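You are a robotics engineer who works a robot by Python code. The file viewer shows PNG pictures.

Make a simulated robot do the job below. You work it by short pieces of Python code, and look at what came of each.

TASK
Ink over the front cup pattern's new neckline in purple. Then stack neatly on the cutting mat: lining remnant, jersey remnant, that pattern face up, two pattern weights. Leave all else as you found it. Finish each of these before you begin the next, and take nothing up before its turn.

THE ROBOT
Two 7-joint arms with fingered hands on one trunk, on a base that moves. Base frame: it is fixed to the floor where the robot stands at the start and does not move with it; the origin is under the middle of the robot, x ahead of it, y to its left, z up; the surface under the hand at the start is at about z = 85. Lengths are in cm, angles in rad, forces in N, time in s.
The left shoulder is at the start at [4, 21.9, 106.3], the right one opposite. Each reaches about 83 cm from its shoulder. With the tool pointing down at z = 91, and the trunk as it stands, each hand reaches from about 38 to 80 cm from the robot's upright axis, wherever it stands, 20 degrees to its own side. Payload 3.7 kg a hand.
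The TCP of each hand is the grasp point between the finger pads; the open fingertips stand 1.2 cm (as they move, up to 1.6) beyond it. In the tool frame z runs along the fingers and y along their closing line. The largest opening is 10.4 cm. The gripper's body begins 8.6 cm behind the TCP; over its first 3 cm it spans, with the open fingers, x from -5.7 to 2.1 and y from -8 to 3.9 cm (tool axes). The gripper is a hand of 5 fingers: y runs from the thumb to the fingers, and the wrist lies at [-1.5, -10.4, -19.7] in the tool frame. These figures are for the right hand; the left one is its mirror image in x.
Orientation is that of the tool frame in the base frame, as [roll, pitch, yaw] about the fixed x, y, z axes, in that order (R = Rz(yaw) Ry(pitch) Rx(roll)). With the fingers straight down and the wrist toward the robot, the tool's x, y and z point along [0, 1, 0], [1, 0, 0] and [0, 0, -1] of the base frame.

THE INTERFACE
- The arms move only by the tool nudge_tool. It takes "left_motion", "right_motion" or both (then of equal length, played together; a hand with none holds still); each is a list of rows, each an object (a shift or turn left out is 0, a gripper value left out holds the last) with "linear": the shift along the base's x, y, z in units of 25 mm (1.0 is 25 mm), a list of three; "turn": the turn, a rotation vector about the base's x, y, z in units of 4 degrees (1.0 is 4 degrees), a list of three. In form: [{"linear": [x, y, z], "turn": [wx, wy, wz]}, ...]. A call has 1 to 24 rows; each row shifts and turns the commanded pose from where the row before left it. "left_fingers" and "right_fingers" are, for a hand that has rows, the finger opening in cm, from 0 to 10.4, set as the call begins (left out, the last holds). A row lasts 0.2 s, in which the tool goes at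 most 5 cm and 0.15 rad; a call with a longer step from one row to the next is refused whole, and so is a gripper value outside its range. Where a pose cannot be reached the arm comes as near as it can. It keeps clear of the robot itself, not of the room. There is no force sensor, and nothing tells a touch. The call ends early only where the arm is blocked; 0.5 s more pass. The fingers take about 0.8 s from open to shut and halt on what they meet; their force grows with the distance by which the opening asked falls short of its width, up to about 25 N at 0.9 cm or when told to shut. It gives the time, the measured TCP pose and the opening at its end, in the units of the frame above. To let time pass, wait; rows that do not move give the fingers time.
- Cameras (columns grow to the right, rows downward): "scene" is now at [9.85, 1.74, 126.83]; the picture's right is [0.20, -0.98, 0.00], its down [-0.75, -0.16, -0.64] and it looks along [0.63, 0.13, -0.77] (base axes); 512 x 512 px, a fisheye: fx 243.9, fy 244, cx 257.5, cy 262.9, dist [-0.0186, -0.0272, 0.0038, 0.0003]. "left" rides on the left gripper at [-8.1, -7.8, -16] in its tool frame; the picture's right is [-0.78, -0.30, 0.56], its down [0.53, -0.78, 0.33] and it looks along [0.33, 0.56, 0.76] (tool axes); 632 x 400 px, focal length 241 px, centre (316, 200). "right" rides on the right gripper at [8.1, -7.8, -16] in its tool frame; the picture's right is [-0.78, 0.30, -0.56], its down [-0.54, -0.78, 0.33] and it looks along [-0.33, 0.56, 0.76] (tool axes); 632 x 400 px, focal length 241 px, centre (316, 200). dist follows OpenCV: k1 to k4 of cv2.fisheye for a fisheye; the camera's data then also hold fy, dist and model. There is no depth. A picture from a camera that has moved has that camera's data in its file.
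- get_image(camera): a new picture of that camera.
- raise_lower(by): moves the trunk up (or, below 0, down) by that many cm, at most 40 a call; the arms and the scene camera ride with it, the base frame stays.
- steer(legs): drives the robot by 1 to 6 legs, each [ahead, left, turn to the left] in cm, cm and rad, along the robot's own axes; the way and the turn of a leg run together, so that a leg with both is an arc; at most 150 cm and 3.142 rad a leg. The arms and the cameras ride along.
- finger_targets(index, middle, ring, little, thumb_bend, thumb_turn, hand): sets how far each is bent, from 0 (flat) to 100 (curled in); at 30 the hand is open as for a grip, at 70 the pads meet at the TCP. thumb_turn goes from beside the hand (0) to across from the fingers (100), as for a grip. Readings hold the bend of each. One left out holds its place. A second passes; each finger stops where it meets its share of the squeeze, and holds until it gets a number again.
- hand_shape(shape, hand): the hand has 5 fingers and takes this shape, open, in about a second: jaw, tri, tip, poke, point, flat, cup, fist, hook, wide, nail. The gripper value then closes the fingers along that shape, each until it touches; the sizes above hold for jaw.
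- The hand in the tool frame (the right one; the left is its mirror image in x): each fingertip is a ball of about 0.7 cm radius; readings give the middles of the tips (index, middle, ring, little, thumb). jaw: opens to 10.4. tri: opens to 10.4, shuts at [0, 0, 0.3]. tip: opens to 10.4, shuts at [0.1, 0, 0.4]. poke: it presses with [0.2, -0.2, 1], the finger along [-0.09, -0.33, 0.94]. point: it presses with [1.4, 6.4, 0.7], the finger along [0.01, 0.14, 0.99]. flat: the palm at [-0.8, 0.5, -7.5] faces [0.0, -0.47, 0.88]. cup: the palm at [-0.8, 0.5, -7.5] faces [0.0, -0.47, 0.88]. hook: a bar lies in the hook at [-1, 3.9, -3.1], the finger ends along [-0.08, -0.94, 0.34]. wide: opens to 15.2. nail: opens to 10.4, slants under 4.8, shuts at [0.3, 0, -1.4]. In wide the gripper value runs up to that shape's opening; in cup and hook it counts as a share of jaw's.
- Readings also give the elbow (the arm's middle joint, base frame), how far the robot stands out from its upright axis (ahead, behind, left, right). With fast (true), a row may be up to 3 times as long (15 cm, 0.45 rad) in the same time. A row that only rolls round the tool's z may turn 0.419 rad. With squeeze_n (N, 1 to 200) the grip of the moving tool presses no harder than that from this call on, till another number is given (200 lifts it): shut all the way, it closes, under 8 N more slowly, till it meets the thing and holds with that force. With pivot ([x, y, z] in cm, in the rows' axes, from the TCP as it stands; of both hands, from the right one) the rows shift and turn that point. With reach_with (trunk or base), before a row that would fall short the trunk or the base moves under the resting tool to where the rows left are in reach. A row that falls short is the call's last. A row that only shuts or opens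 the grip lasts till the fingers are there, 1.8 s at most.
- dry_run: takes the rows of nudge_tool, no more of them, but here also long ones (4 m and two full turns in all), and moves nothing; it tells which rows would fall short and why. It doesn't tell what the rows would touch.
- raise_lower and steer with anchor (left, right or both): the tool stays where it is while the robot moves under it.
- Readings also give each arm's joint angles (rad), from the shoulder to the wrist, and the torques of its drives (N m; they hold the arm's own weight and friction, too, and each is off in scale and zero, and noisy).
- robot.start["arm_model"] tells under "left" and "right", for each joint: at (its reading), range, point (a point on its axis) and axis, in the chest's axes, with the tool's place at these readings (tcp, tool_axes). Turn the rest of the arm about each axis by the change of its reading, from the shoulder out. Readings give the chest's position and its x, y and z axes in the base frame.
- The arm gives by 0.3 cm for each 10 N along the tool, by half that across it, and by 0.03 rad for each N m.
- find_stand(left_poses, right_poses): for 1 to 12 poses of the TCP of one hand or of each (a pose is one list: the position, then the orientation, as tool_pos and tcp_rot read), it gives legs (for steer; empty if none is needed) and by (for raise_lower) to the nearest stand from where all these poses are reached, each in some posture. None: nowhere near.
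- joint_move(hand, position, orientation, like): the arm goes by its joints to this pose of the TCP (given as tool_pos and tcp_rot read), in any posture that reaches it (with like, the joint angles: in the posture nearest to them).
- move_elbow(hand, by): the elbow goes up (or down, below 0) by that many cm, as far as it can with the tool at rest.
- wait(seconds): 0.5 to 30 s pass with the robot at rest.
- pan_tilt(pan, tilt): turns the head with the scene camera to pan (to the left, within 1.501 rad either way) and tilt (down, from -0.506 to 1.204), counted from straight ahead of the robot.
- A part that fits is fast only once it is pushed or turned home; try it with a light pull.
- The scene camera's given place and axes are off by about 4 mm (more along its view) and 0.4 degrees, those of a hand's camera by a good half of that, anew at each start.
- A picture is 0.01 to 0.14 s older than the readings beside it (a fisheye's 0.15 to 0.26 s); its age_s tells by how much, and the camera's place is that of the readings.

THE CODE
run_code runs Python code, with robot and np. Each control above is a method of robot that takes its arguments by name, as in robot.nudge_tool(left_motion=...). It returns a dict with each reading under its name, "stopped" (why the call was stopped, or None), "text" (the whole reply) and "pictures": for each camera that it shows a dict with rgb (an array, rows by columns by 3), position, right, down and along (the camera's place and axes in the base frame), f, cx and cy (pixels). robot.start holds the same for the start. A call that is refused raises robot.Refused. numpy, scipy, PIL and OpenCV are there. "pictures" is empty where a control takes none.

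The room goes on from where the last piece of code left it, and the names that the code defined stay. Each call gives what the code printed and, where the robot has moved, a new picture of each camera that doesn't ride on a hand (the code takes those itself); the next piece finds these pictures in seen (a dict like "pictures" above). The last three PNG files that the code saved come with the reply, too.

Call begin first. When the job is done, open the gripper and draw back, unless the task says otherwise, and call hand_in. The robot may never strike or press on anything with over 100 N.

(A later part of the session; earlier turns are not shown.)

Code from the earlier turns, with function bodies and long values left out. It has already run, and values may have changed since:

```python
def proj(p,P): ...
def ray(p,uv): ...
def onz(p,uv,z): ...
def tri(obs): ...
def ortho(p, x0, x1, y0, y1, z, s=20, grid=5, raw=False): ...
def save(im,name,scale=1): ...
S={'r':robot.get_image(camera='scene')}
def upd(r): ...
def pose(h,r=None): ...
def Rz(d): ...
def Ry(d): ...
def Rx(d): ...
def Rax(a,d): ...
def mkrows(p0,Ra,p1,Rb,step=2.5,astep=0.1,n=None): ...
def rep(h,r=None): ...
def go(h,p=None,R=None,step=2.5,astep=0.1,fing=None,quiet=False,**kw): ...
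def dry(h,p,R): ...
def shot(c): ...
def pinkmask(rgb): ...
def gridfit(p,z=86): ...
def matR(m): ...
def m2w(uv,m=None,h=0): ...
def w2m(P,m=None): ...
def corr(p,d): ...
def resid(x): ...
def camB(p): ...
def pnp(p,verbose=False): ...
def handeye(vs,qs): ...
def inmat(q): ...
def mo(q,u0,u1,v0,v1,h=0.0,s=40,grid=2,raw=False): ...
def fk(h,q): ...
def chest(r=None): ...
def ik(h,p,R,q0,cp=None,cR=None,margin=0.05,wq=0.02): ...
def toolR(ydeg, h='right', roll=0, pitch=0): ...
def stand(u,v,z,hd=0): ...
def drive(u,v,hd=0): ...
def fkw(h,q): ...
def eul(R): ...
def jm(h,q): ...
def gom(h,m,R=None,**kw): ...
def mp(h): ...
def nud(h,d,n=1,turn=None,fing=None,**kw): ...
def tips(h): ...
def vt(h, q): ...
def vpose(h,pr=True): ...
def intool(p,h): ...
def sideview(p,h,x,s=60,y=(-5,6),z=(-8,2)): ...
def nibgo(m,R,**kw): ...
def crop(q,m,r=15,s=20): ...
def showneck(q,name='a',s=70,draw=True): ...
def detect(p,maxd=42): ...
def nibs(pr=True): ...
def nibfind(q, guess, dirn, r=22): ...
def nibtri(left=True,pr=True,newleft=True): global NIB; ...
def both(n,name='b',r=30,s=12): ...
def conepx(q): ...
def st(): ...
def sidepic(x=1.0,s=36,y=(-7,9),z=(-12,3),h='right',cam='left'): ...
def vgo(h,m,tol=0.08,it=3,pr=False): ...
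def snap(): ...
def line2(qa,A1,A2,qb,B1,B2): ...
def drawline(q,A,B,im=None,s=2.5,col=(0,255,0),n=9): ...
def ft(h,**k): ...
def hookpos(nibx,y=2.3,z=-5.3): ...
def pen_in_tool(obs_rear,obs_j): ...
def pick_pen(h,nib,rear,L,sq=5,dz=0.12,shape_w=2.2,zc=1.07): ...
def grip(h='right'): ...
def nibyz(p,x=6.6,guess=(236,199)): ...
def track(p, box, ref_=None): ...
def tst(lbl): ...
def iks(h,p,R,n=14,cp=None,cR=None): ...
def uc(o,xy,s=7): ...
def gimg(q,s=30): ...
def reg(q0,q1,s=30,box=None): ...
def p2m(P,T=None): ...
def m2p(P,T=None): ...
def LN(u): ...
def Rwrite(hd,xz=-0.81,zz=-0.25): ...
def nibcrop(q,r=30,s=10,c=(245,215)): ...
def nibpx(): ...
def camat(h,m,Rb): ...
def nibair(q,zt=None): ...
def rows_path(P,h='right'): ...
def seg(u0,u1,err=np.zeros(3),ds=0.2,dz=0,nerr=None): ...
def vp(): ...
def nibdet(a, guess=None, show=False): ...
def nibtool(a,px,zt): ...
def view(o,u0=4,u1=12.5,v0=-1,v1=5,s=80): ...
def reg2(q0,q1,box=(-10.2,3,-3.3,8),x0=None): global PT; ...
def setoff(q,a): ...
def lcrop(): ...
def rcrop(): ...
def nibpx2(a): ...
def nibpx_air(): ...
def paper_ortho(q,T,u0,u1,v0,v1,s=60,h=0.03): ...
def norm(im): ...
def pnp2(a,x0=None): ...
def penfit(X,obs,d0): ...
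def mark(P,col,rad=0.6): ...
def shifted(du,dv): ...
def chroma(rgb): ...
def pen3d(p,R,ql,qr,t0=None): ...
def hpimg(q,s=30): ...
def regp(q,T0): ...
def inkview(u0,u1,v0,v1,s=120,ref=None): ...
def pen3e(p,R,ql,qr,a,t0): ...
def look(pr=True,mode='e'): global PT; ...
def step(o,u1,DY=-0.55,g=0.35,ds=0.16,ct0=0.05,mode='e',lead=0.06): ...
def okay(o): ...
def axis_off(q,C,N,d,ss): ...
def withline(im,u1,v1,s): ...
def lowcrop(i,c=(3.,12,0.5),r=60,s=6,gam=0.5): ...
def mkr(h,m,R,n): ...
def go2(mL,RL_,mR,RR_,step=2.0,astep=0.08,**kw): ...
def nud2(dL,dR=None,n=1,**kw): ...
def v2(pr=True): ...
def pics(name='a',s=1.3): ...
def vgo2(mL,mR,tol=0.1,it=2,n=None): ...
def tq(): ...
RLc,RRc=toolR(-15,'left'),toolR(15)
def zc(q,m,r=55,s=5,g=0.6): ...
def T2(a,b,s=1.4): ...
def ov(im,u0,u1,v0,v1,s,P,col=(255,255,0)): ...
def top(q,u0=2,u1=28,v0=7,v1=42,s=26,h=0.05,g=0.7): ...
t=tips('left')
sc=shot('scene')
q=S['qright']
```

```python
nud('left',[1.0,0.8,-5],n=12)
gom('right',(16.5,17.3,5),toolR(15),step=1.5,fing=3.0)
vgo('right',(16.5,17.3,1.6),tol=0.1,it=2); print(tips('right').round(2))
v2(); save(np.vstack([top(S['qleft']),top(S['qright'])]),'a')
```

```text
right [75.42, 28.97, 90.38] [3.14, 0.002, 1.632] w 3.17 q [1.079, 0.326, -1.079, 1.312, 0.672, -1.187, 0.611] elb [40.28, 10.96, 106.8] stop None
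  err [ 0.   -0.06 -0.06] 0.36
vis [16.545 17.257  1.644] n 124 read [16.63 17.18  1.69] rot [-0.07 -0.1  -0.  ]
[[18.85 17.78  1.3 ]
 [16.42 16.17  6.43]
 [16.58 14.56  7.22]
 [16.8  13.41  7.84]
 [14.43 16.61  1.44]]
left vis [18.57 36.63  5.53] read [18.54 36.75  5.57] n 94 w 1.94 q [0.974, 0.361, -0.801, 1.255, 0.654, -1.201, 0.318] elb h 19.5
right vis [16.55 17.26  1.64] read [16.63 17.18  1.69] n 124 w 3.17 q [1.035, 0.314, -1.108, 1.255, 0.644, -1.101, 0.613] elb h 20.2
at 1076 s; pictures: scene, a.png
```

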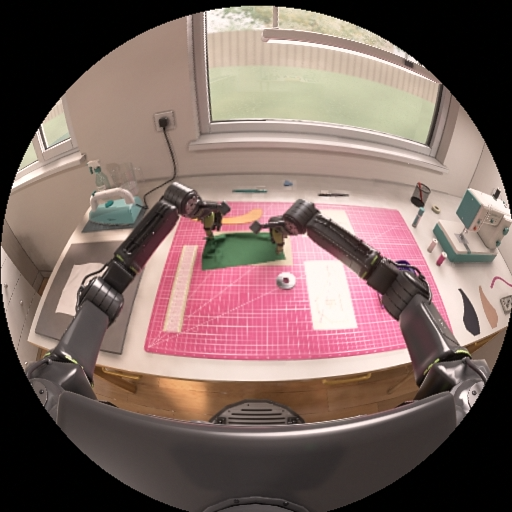

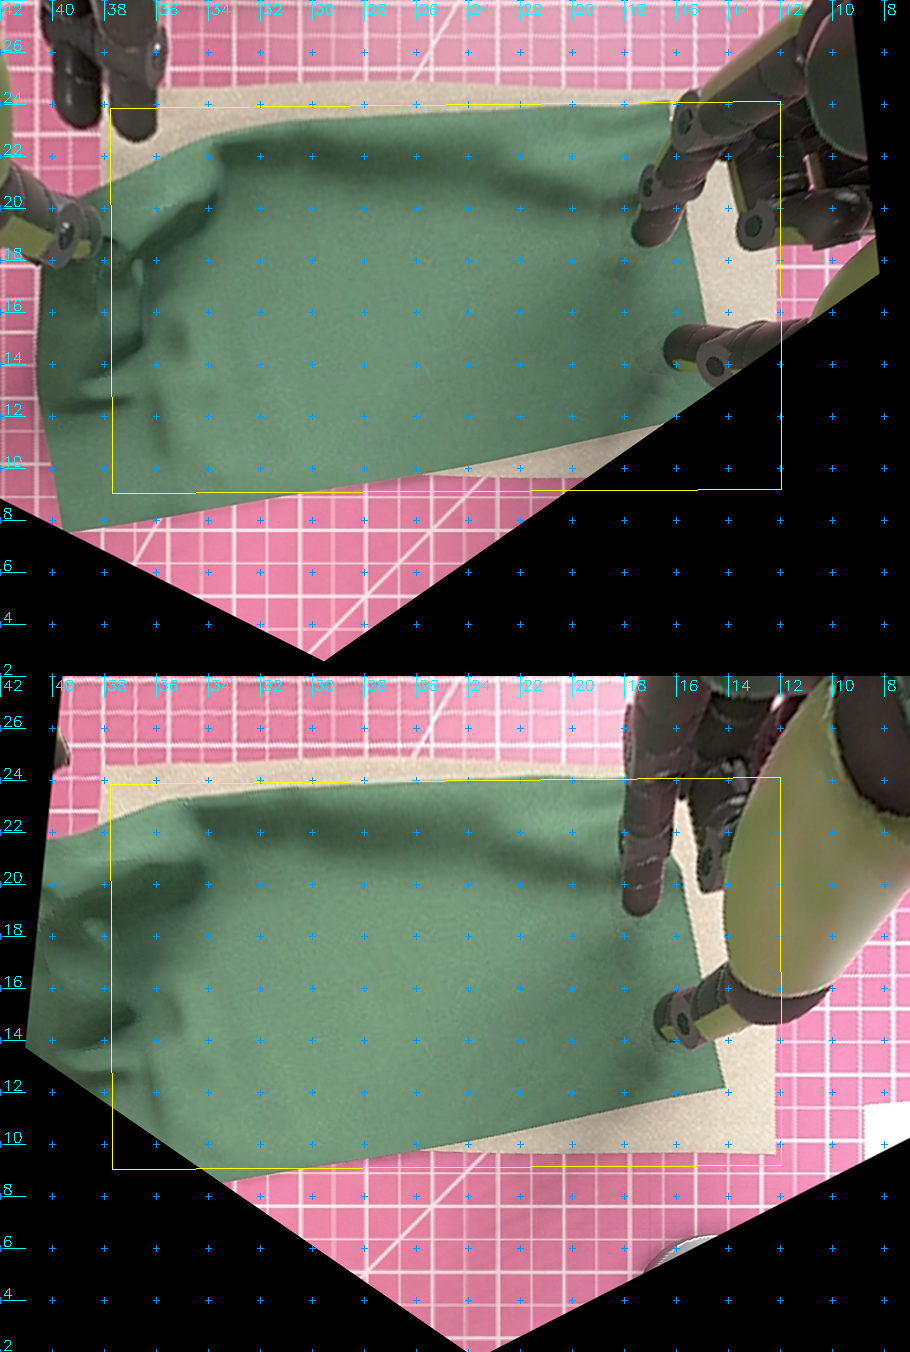

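```python
nud('right',[0,0,-0.5],n=4); vpose('right')
nud('right',[-1.2,-0.6,0],n=6)
v2(); save(np.vstack([top(S['qleft']),top(S['qright'])]),'a')
```

```text
vis [16.474 17.263  1.143] n 115 read [16.63 17.02  1.2 ] rot [-0.09 -0.11  0.02]
left vis [18.58 36.64  5.52] read [18.55 36.76  5.57] n 106 w 1.94 q [0.976, 0.361, -0.801, 1.255, 0.654, -1.201, 0.316] elb h 19.5
right vis [15.34 16.68  1.13] read [15.43 16.61  1.16] n 104 w 3.17 q [1.005, 0.351, -1.108, 1.323, 0.627, -1.114, 0.639] elb h 19.8
at 1079 s; pictures: scene, a.png
```

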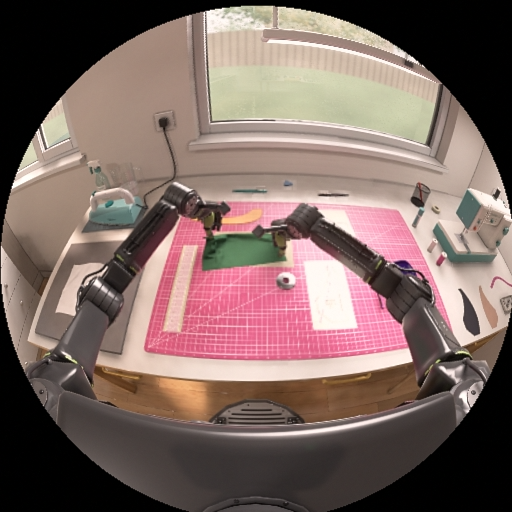

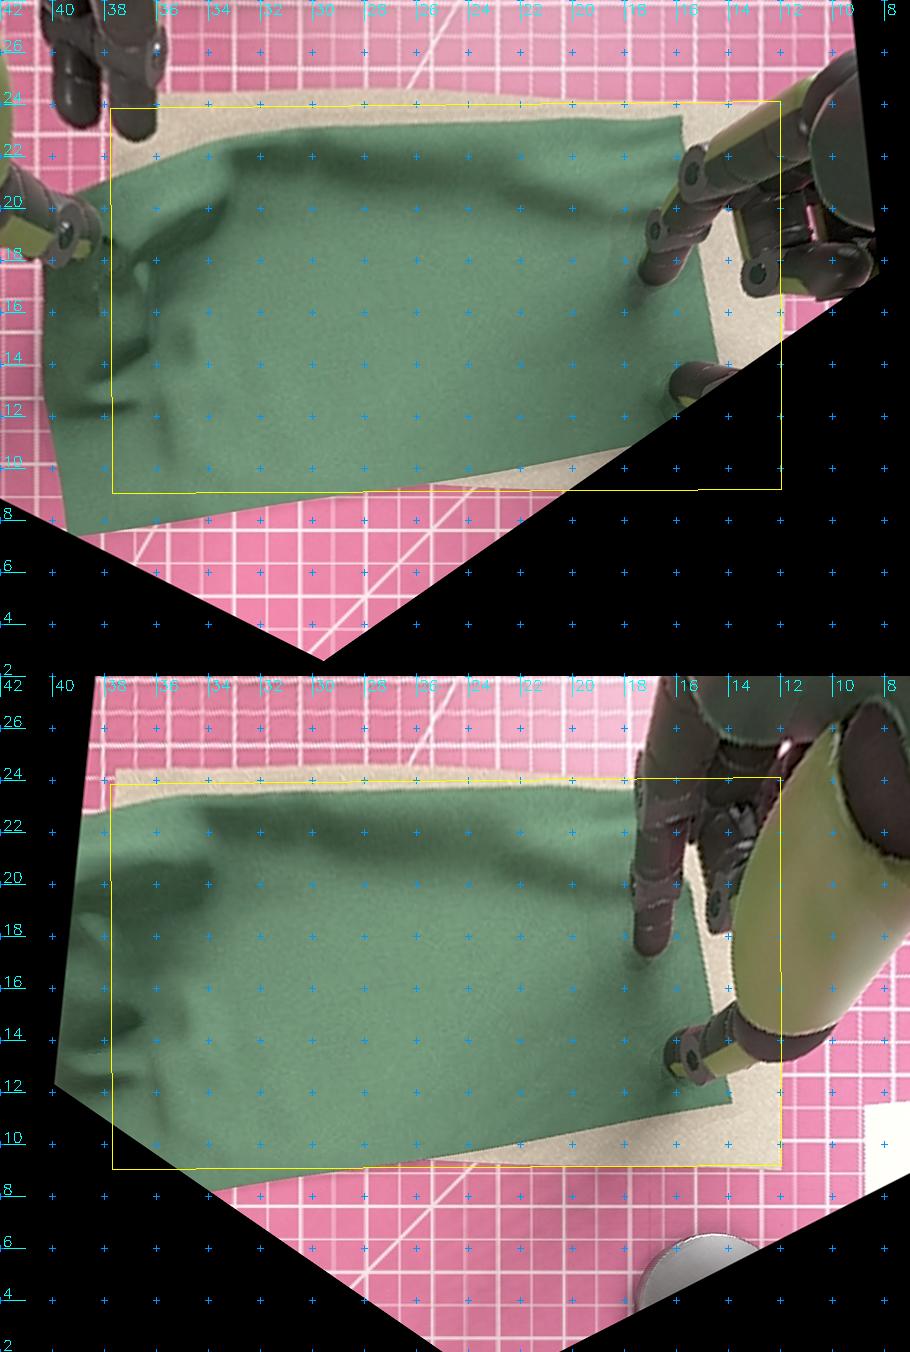

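```python
nud('right',[0,0,2.2],n=5)
gom('right',(21.7,17.9,3.3),toolR(15),step=1.0,fing=4.2)
v2(); print(tips('right').round(2)); save(np.vstack([top(S['qleft']),top(S['qright'])]),'a')
```

```text
right [80.59, 28.58, 88.63] [-3.14, 0.002, 1.623] w 3.67 q [1.134, 0.171, -1.07, 0.932, 0.71, -1.028, 0.454] elb [42.6, 15.38, 108.16] stop None
  err [-0.04  0.03 -0.11] 0.24
left vis [18.57 36.65  5.53] read [18.54 36.76  5.57] n 83 w 1.94 q [0.974, 0.363, -0.801, 1.257, 0.654, -1.203, 0.318] elb h 19.5
right vis [21.59 17.97  3.2 ] read [21.65 17.92  3.19] n 98 w 3.67 q [1.134, 0.171, -1.07, 0.932, 0.71, -1.028, 0.454] elb h 22.7
[[24.35 18.76  2.71]
 [21.44 16.93  7.93]
 [21.59 15.31  8.73]
 [21.8  14.16  9.35]
 [18.85 17.16  2.88]]
at 1082 s; pictures: scene, a.png
```

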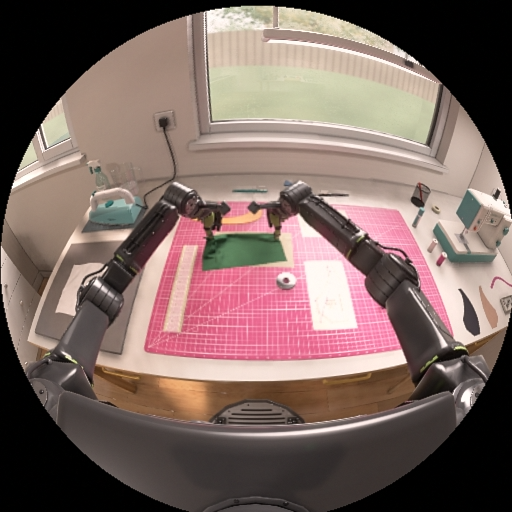

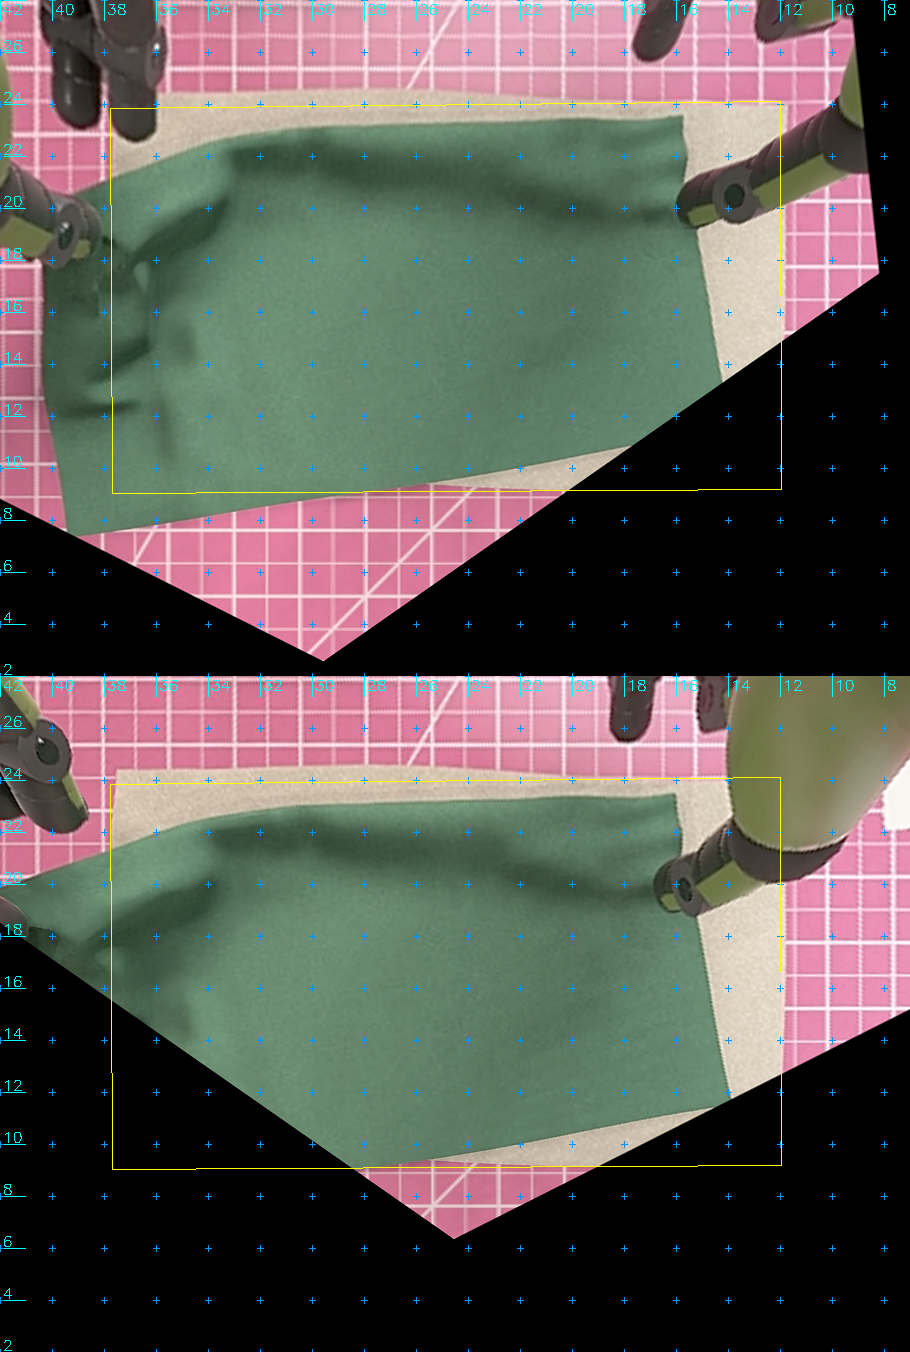

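```python
vgo('right',(21.3,17.6,1.42),tol=0.06,it=3); print(tips('right').round(2))
nud('right',[0,0,0],n=2,fing=2.5); nud('right',[0,0,0],n=2,fing=1.2); nud('right',[0,0,0],n=4,fing=0,squeeze_n=12)
print(grip('right'))
nud('right',[0,0,2.0],n=8)
v2(); pics('b',1.4); save(np.vstack([top(S['qleft']),top(S['qright'])]),'a')
```

```text
vis [21.315 17.661  1.41 ] n 96 read [21.4  17.65  1.44] rot [-0.09 -0.04  0.06]
[[24.1  18.48  0.96]
 [21.19 16.64  6.18]
 [21.34 15.02  6.97]
 [21.56 13.87  7.59]
 [18.6  16.89  1.13]]
(0.0, [[0.18, 0.38, 0.45], [-0.78, -0.42, -5.0], [-0.1, -0.49, 0.42]])
left vis [18.58 36.65  5.52] read [18.55 36.77  5.57] n 90 w 1.94 q [0.974, 0.363, -0.801, 1.257, 0.654, -1.201, 0.318] elb h 19.5
right vis [21.18 17.57  3.51] read [21.36 17.61  3.6 ] n 115 w 0.0 q [1.126, 0.194, -1.059, 0.977, 0.702, -1.051, 0.464] elb h 22.7
at 1091 s; pictures: scene, b.png, a.png
```

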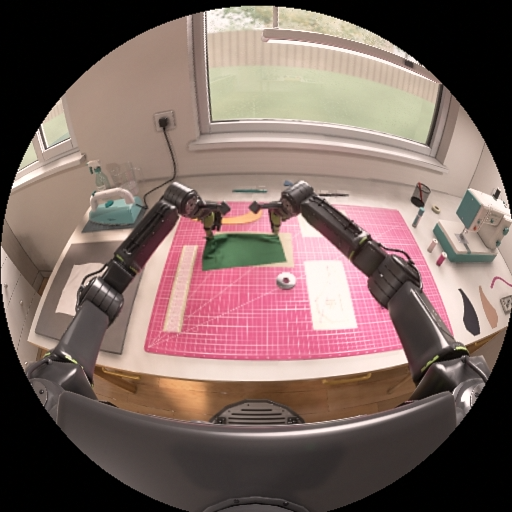

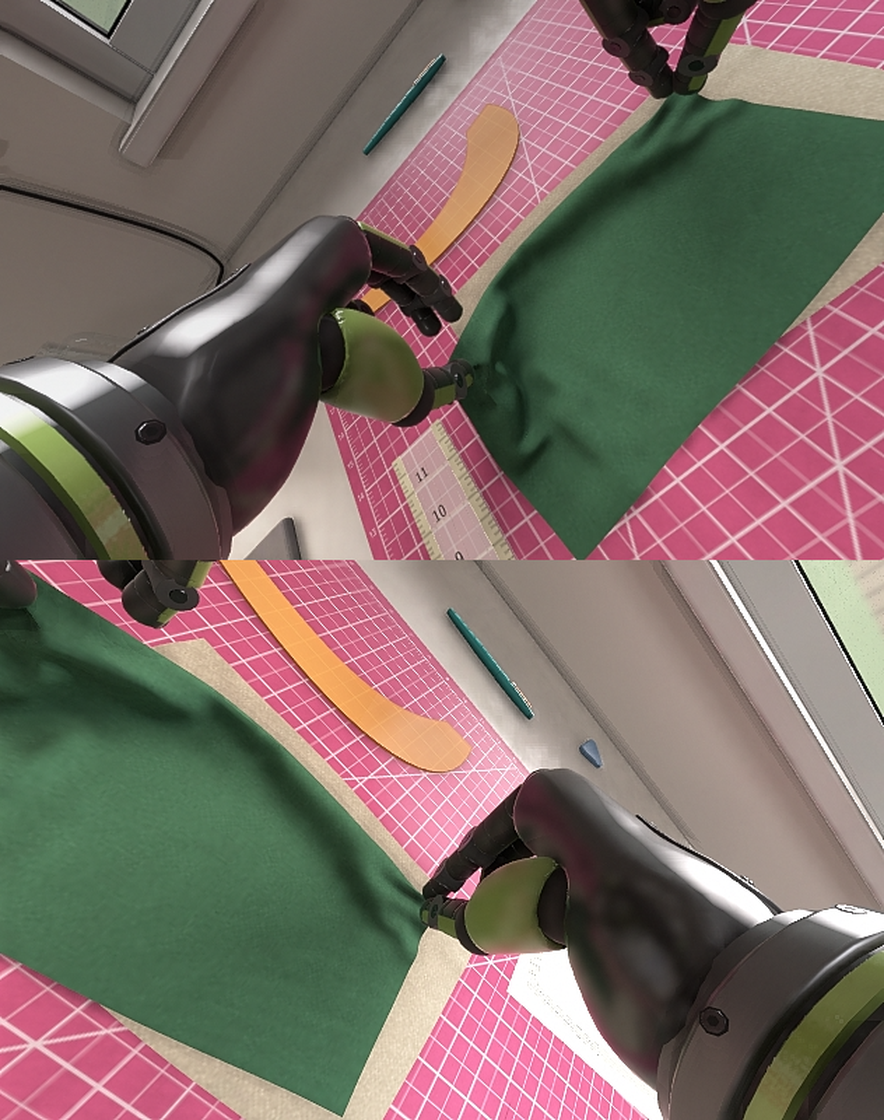

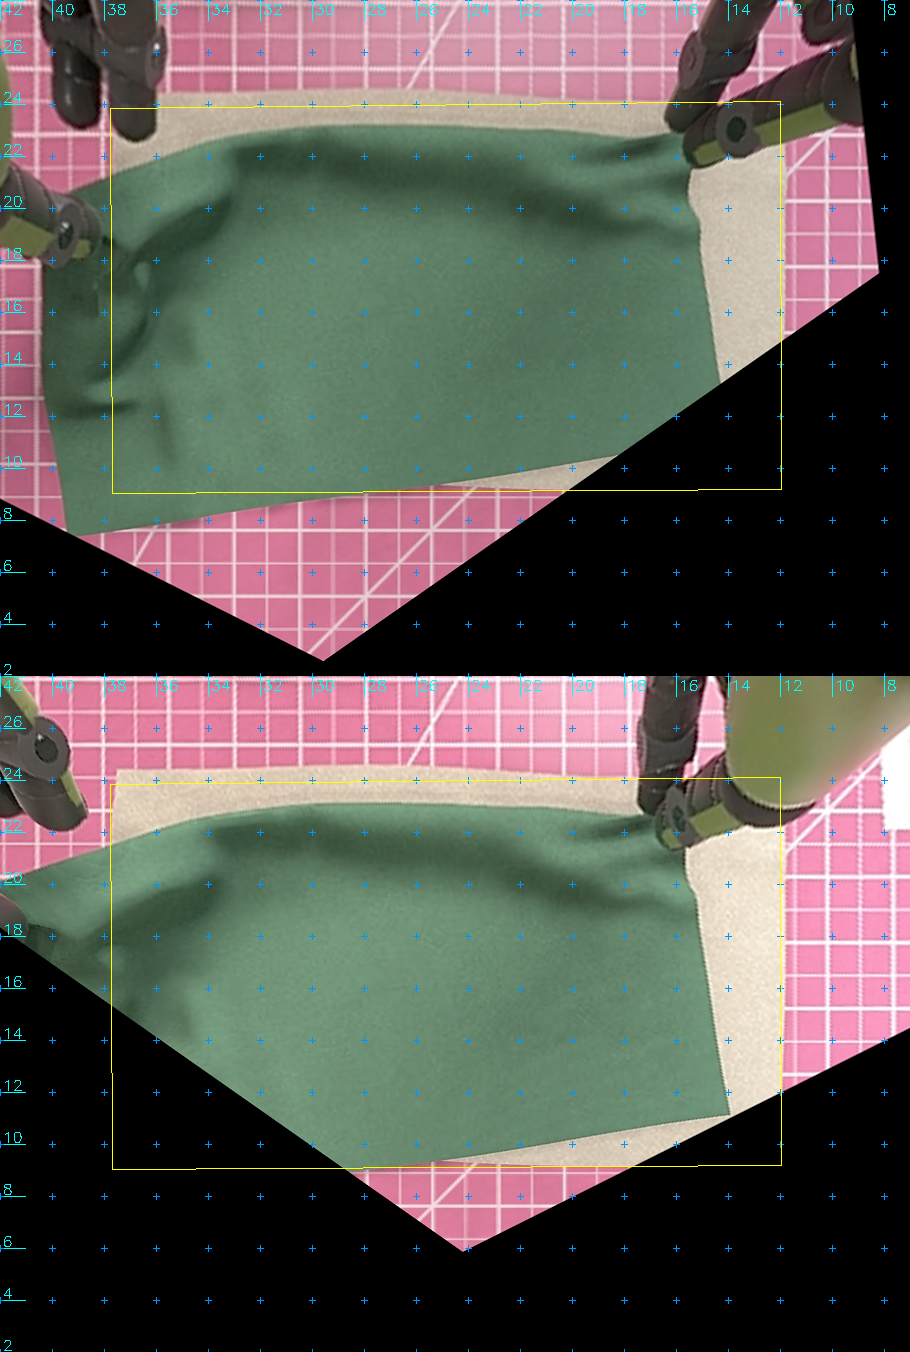

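```python
nud('right',[0,0,1.5],n=3)
gom('right',(19,-1,3.0),toolR(50),step=1.5); p,R=vpose('right'); q=S['qright']; print(q['mp'])
vpose('left')
save(q['rgb'],'b',1.6)
save(np.hstack([zc(q,(21,16,0),r=45,s=8,g=0.5),zc(S['qleft'],(21,16,0),r=45,s=8,g=0.5)]),'a')
```

```text
right [74.04, 10.45, 88.23] [3.139, 0.001, 2.239] w 0.0 q [1.082, 0.527, -0.857, 0.852, 1.415, -1.119, -0.803] elb [36.86, 5.39, 108.37] stop None
  err [-0.08 -0.15 -0.21] 0.19
vis [18.786 -1.113  2.801] n 202 read [18.96 -1.16  2.79] rot [ 0.07 -0.09  0.06]
[ 7.7221522  -2.19535052 18.4590518 ]
vis [18.577 36.566  5.538] n 114 read [18.6  36.67  5.51] rot [ 0.08  0.01 -0.21]
at 1098 s; pictures: scene, b.png, a.png
```

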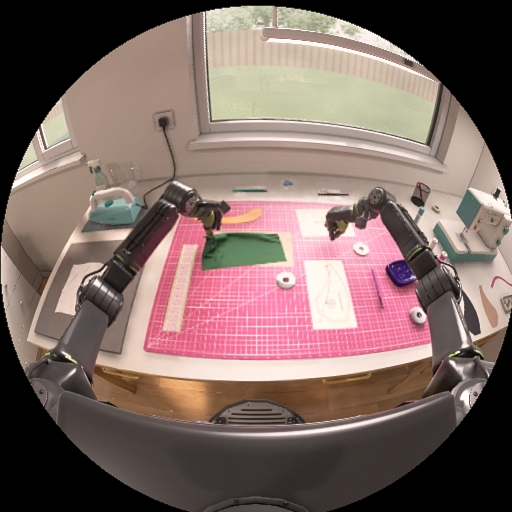

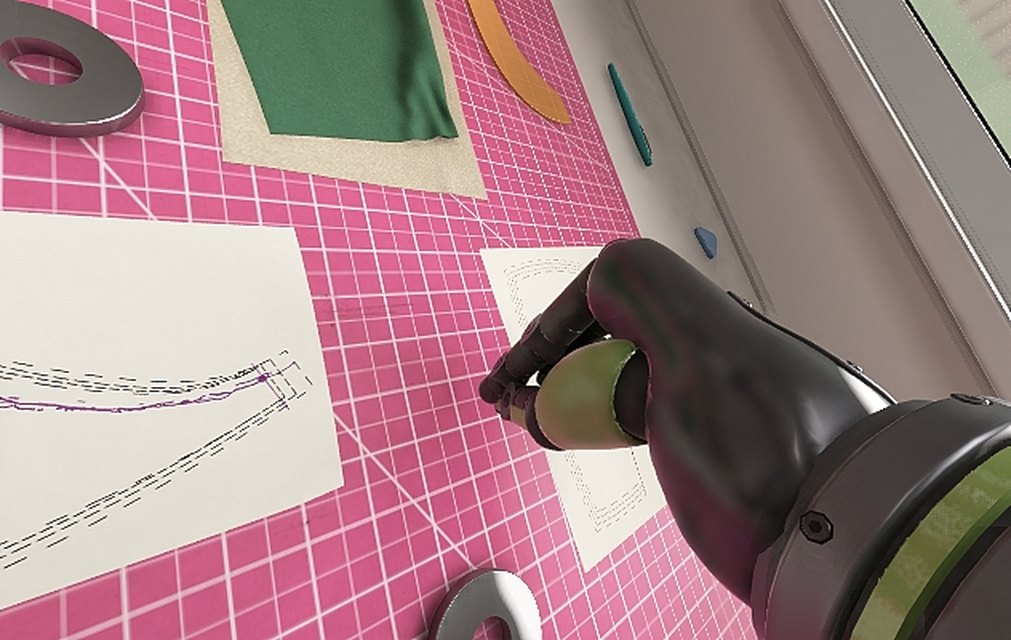

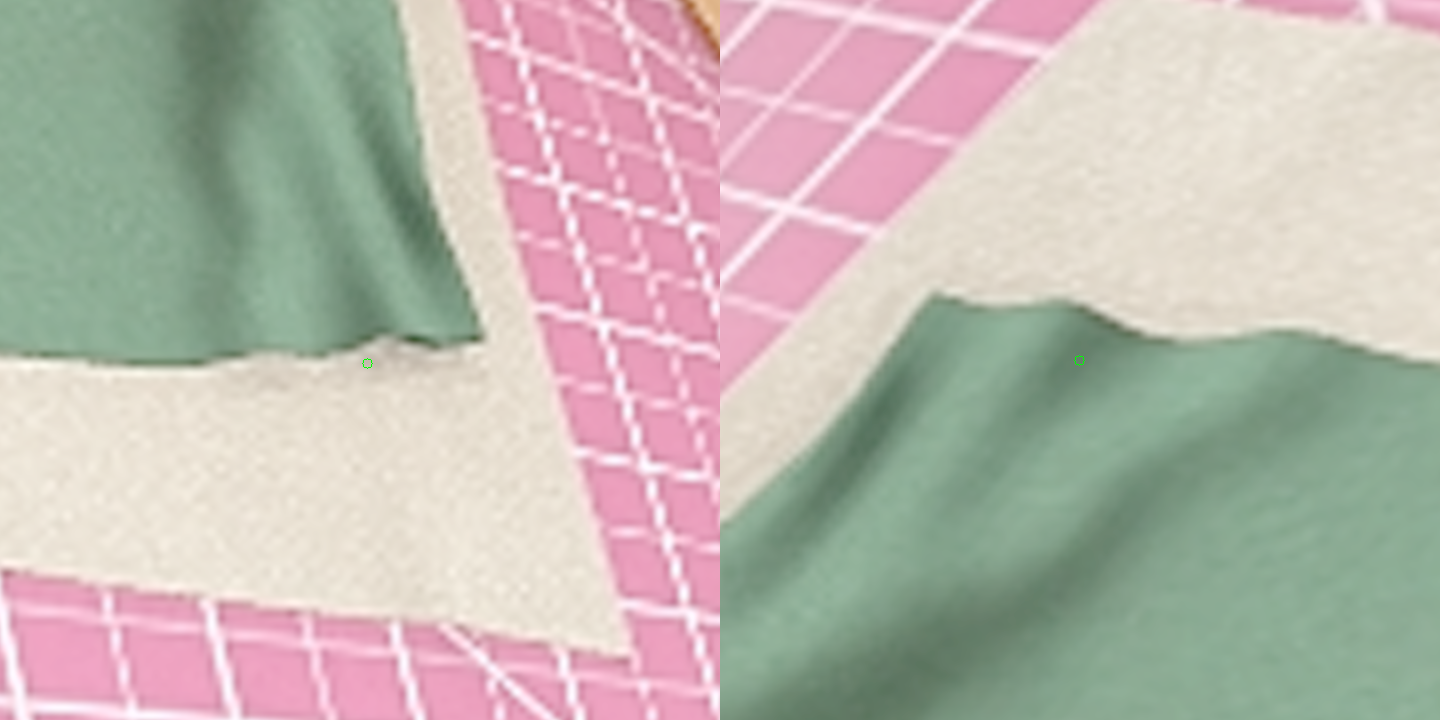

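```python
gom('right',(20.9,17.5,3.5),toolR(15),step=1.5,fing=3.6)
vgo('right',(20.9,17.5,1.8),tol=0.1,it=2)
vgo('right',(20.9,17.5,1.26),tol=0.05,it=3); print(tips('right').round(2))
nud('right',[0,0,0],n=2,fing=2.4); nud('right',[0,0,0],n=2,fing=1.2); nud('right',[0,0,0],n=4,fing=0,squeeze_n=12)
print(grip('right'))
nud('right',[0,0,2.0],n=8)
v2(); pics('b',1.4); save(np.vstack([top(S['qleft']),top(S['qright'])]),'a')
```

```text
right [79.97, 28.51, 88.86] [3.141, 0.002, 1.629] w 3.46 q [1.133, 0.208, -1.087, 1.0, 0.719, -1.047, 0.483] elb [42.32, 14.58, 108.3] stop None
  err [ 0.2   0.19 -0.08] 0.2
vis [20.934 17.454  1.787] n 99 read [21.17 17.42  1.76] rot [ 0.05 -0.06 -0.01]
vis [20.869 17.423  1.233] n 92 read [20.93 17.39  1.27] rot [ 0.05 -0.08 -0.03]
[[23.34 17.99  0.81]
 [20.78 16.35  5.93]
 [20.91 14.74  6.69]
 [21.11 13.56  7.5 ]
 [18.45 16.75  0.99]]
(0.82, [[0.05, 0.73, 0.29], [-0.77, -0.29, -5.83], [0.05, -0.69, 0.22]])
left vis [18.58 36.65  5.53] read [18.45 36.73  5.61] n 90 w 1.94 q [0.976, 0.363, -0.801, 1.258, 0.656, -1.204, 0.318] elb h 19.4
right vis [21.1  17.33  3.14] read [21.16 17.3   3.15] n 110 w 0.82 q [1.127, 0.206, -1.077, 0.986, 0.717, -1.038, 0.466] elb h 22.5
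at 1115 s; pictures: scene, b.png, a.png
```

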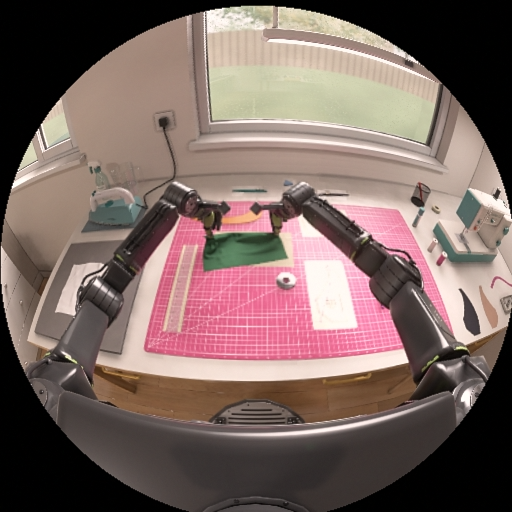

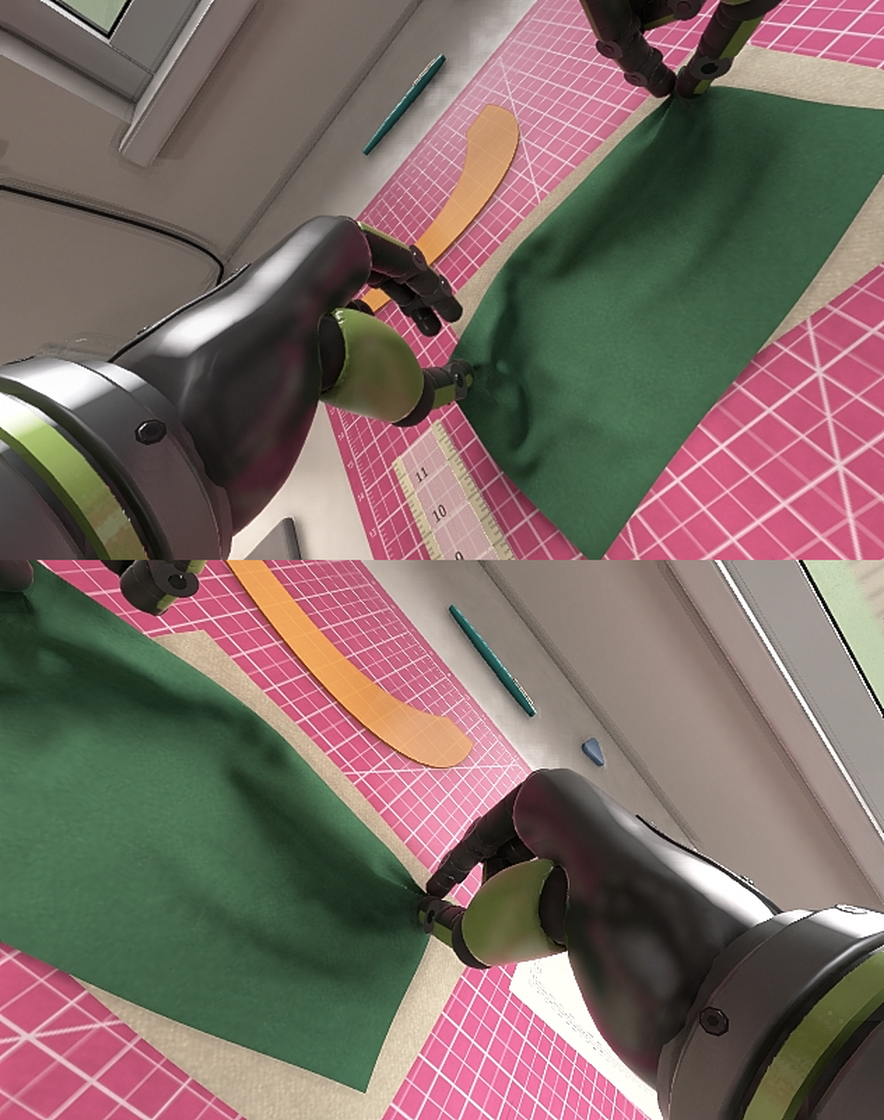

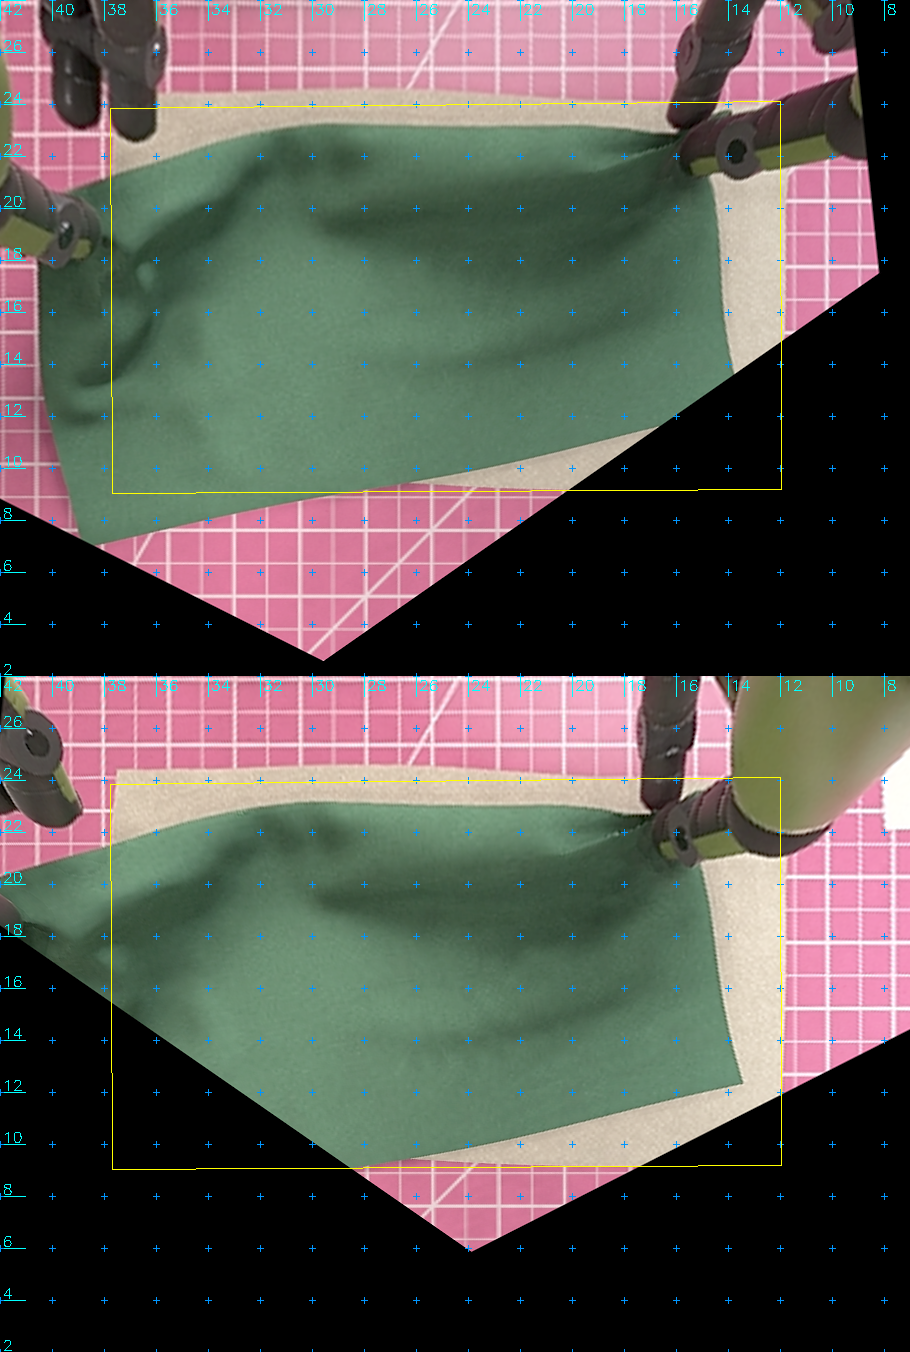

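```python
r=go2((16.5,36.6,9.5),RLc,(16.5,16.0,7.5),RRc,step=0.5)
r=go2((12.0,35.6,14.3),RLc,(10.5,14.6,11.7),RRc,step=0.5)
r=go2((9.2,35.5,14.5),RLc,(7.5,14.4,11.9),RRc,step=0.5); upd(robot.wait(seconds=0.5))
v2(); pics('b',1.4)
```

```text
left vis [ 9.17 35.53 14.4 ] read [ 9.22 35.65 14.44] n 184 w 1.94 q [0.958, 0.49, -0.735, 1.777, 0.702, -1.566, 0.532] elb h 19.8
right vis [ 7.59 14.45 11.98] read [ 7.65 14.49 11.96] n 147 w 0.82 q [1.07, 0.541, -1.021, 1.817, 0.733, -1.463, 0.787] elb h 22.4
at 1127 s; pictures: scene, b.png
```

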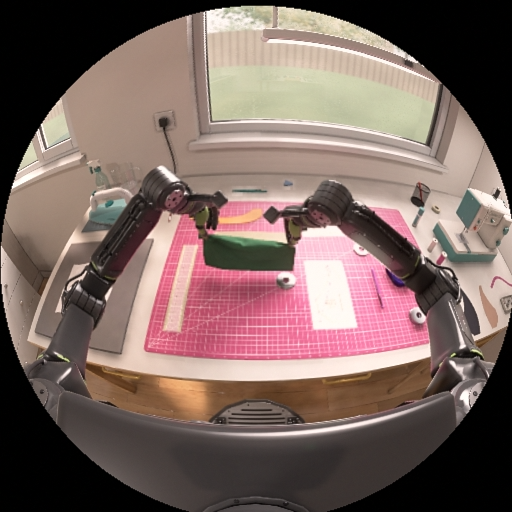

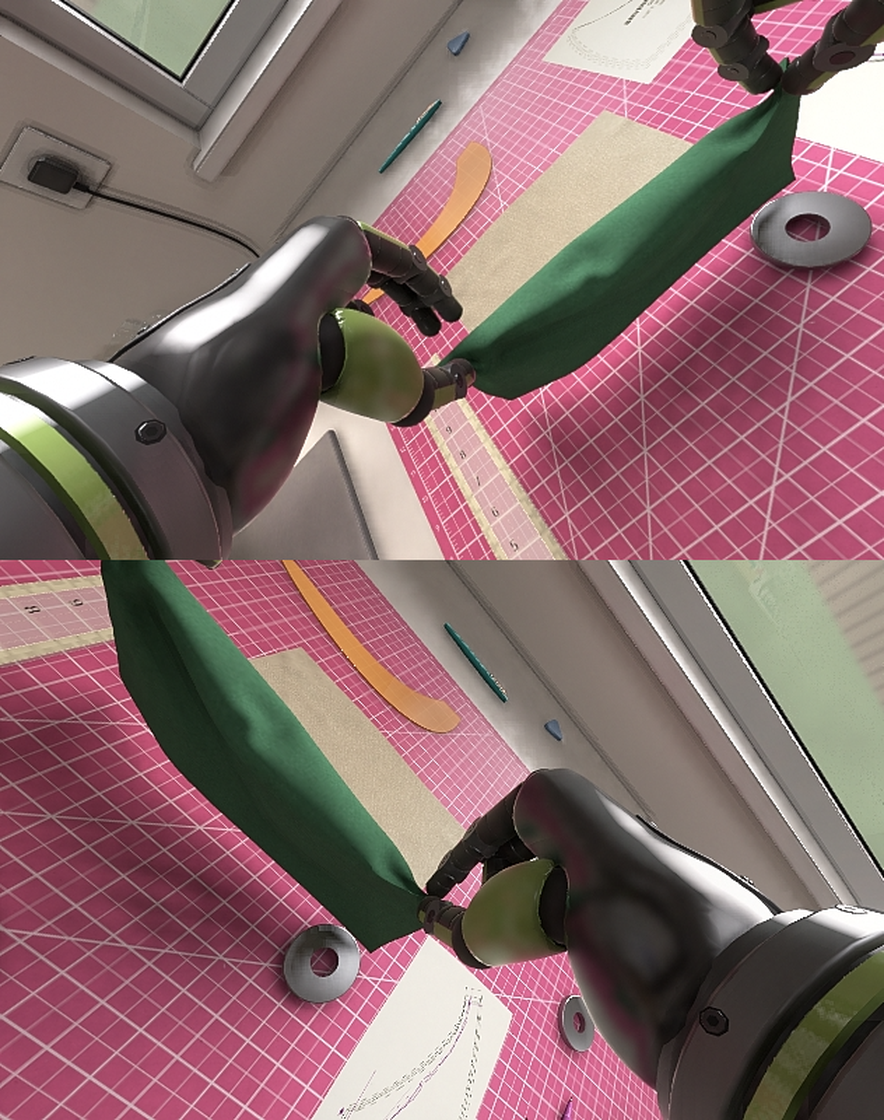

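```python
T2((513,399),(120,672)); T2((794,180),(371,951)); T2((574,372),(167,757))
def M1(uv,q,s=1.4,off=0,h=0.0):
    a=(np.array(uv,float)-[0,off]+0.5)/s-0.5; return onz(inmat(q),a,h)
print(M1((605,111),S['qleft']),M1((303,649),S['qright'],off=560))
```

```text
[ 7.82 37.55  3.49] [array([-0.4, -0.8]), array([-1.2,  0.3])]
[ 6.31 12.71  1.55] [array([-0.3, -0.3]), array([-0.3,  0.2])]
[ 6.8  32.79  1.01] [array([-0.1, -0.1]), array([-0.2,  0.1])]
[ 2.38600725e+01  1.18903820e+01 -3.55271368e-15] [ 2.44219862e+01  3.72881568e+01 -3.55271368e-15]
at 1127 s; pictures: none, as the robot has not moved
```

```python
r=go2((9.4,35.3,12.8),RLc,(7.9,14.1,10.6),RRc,step=0.4)
r=go2((11.4,35.3,11.4),RLc,(9.4,14.1,9.7),RRc,step=0.4)
r=go2((13.8,35.3,9.7),RLc,(11.3,14.1,8.2),RRc,step=0.4)
v2(); pics('b',1.4); save(np.vstack([top(S['qleft']),top(S['qright'])]),'a')
```

```text
left vis [13.72 35.25  9.76] read [13.7  35.28  9.8 ] n 135 w 1.94 q [0.944, 0.424, -0.771, 1.545, 0.648, -1.395, 0.445] elb h 19.1
right vis [11.11 14.09  8.36] read [11.3  14.01  8.31] n 142 w 0.82 q [1.052, 0.503, -1.058, 1.641, 0.707, -1.33, 0.709] elb h 21.8
at 1139 s; pictures: scene, b.png, a.png
```

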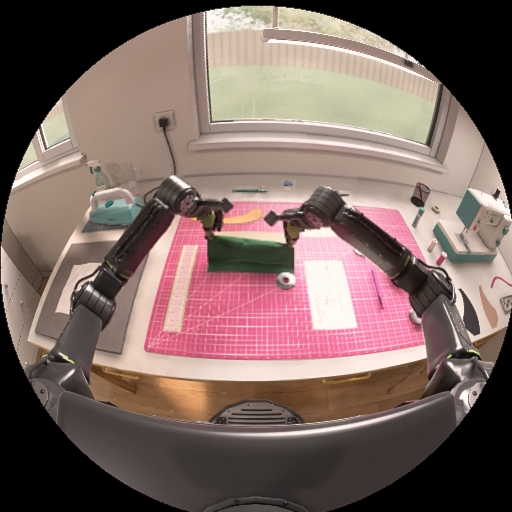

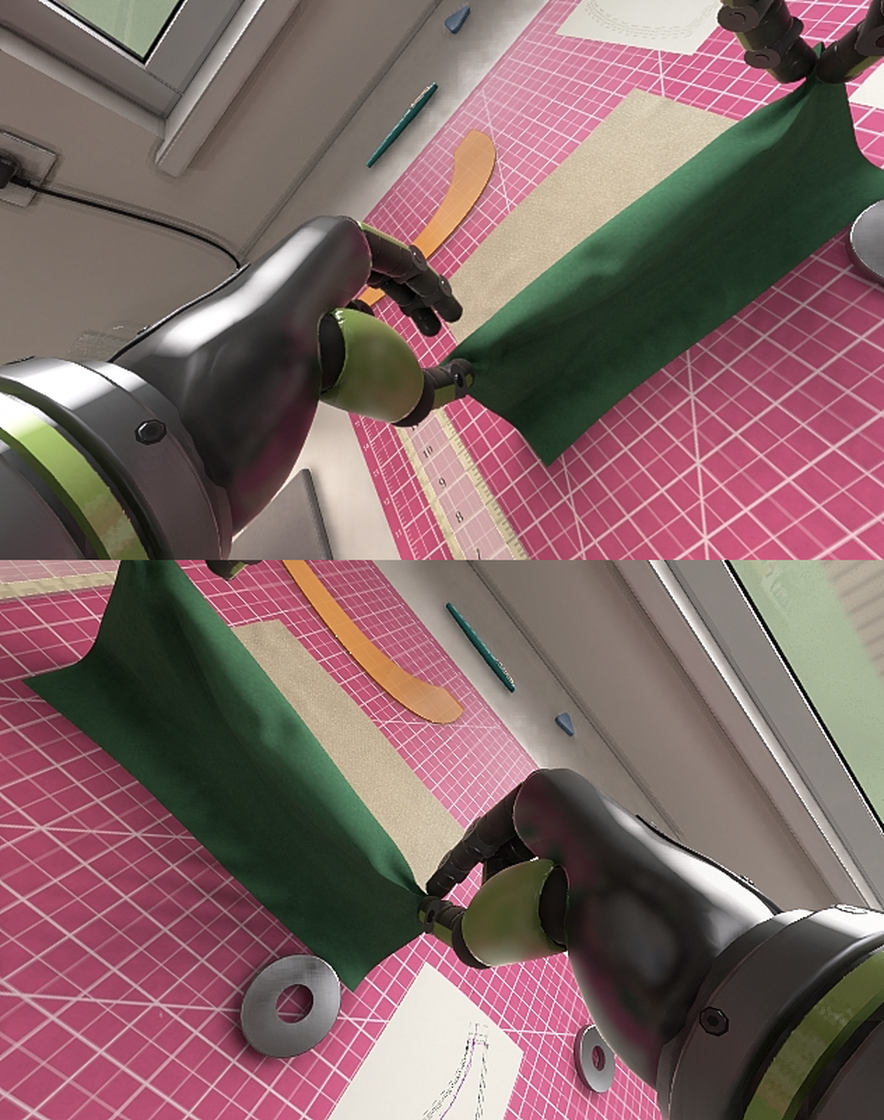

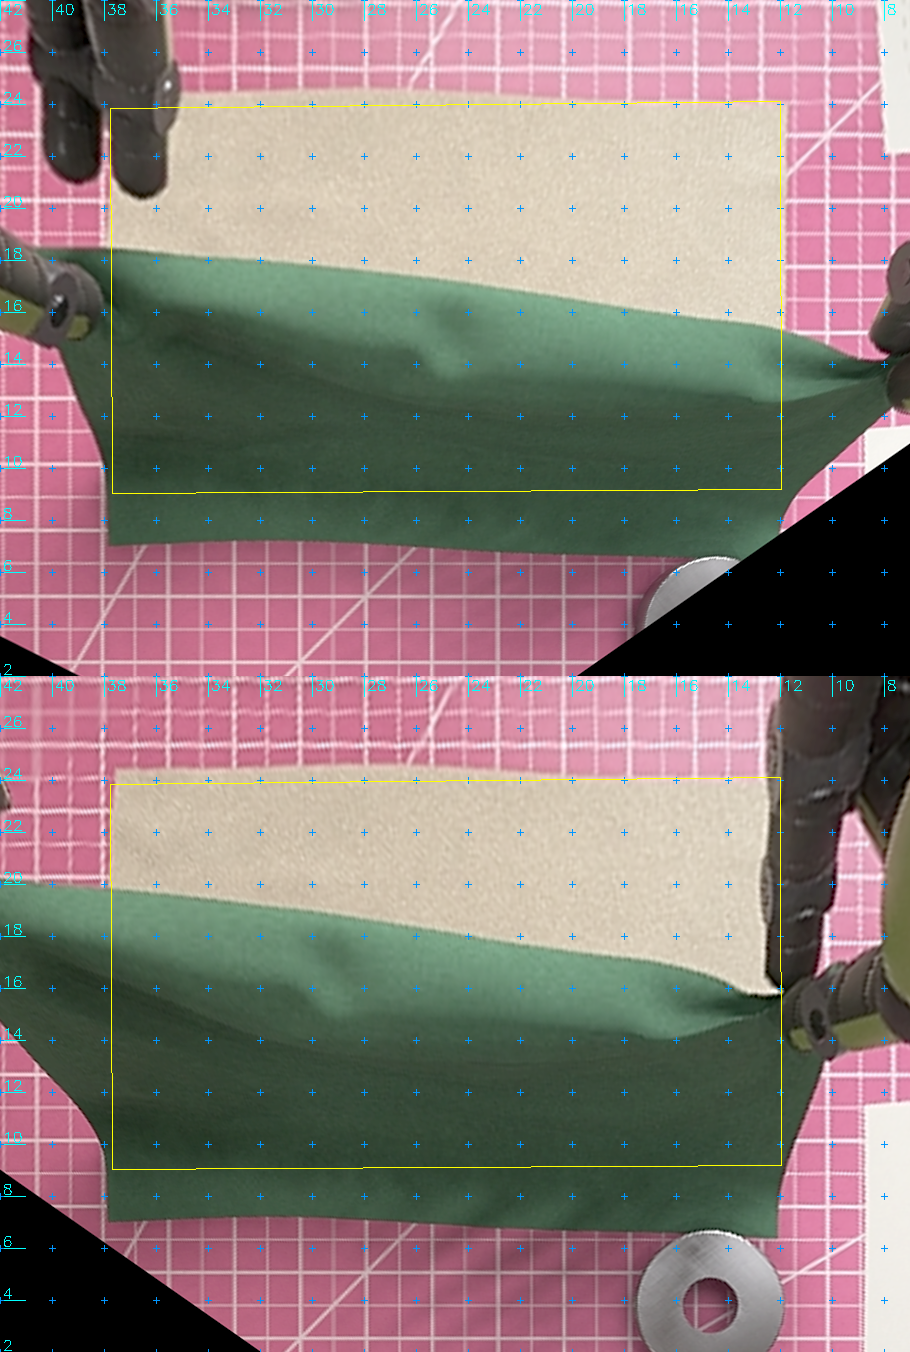

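```python
r=go2((17.3,35.2,7.3),RLc,(14.3,14.0,6.2),RRc,step=0.4)
r=go2((20.0,35.2,5.0),RLc,(16.5,14.0,4.2),RRc,step=0.3)
v2(); pics('b',1.4); save(np.vstack([top(S['qleft']),top(S['qright'])]),'a')
```

```text
left vis [19.94 35.12  5.04] read [19.98 35.24  5.11] n 125 w 1.94 q [1.004, 0.291, -0.796, 1.147, 0.635, -1.176, 0.284] elb h 19.8
right vis [16.51 14.2   4.33] read [16.61 14.22  4.39] n 144 w 0.82 q [1.051, 0.398, -1.066, 1.34, 0.696, -1.15, 0.579] elb h 21.4
at 1151 s; pictures: scene, b.png, a.png
```

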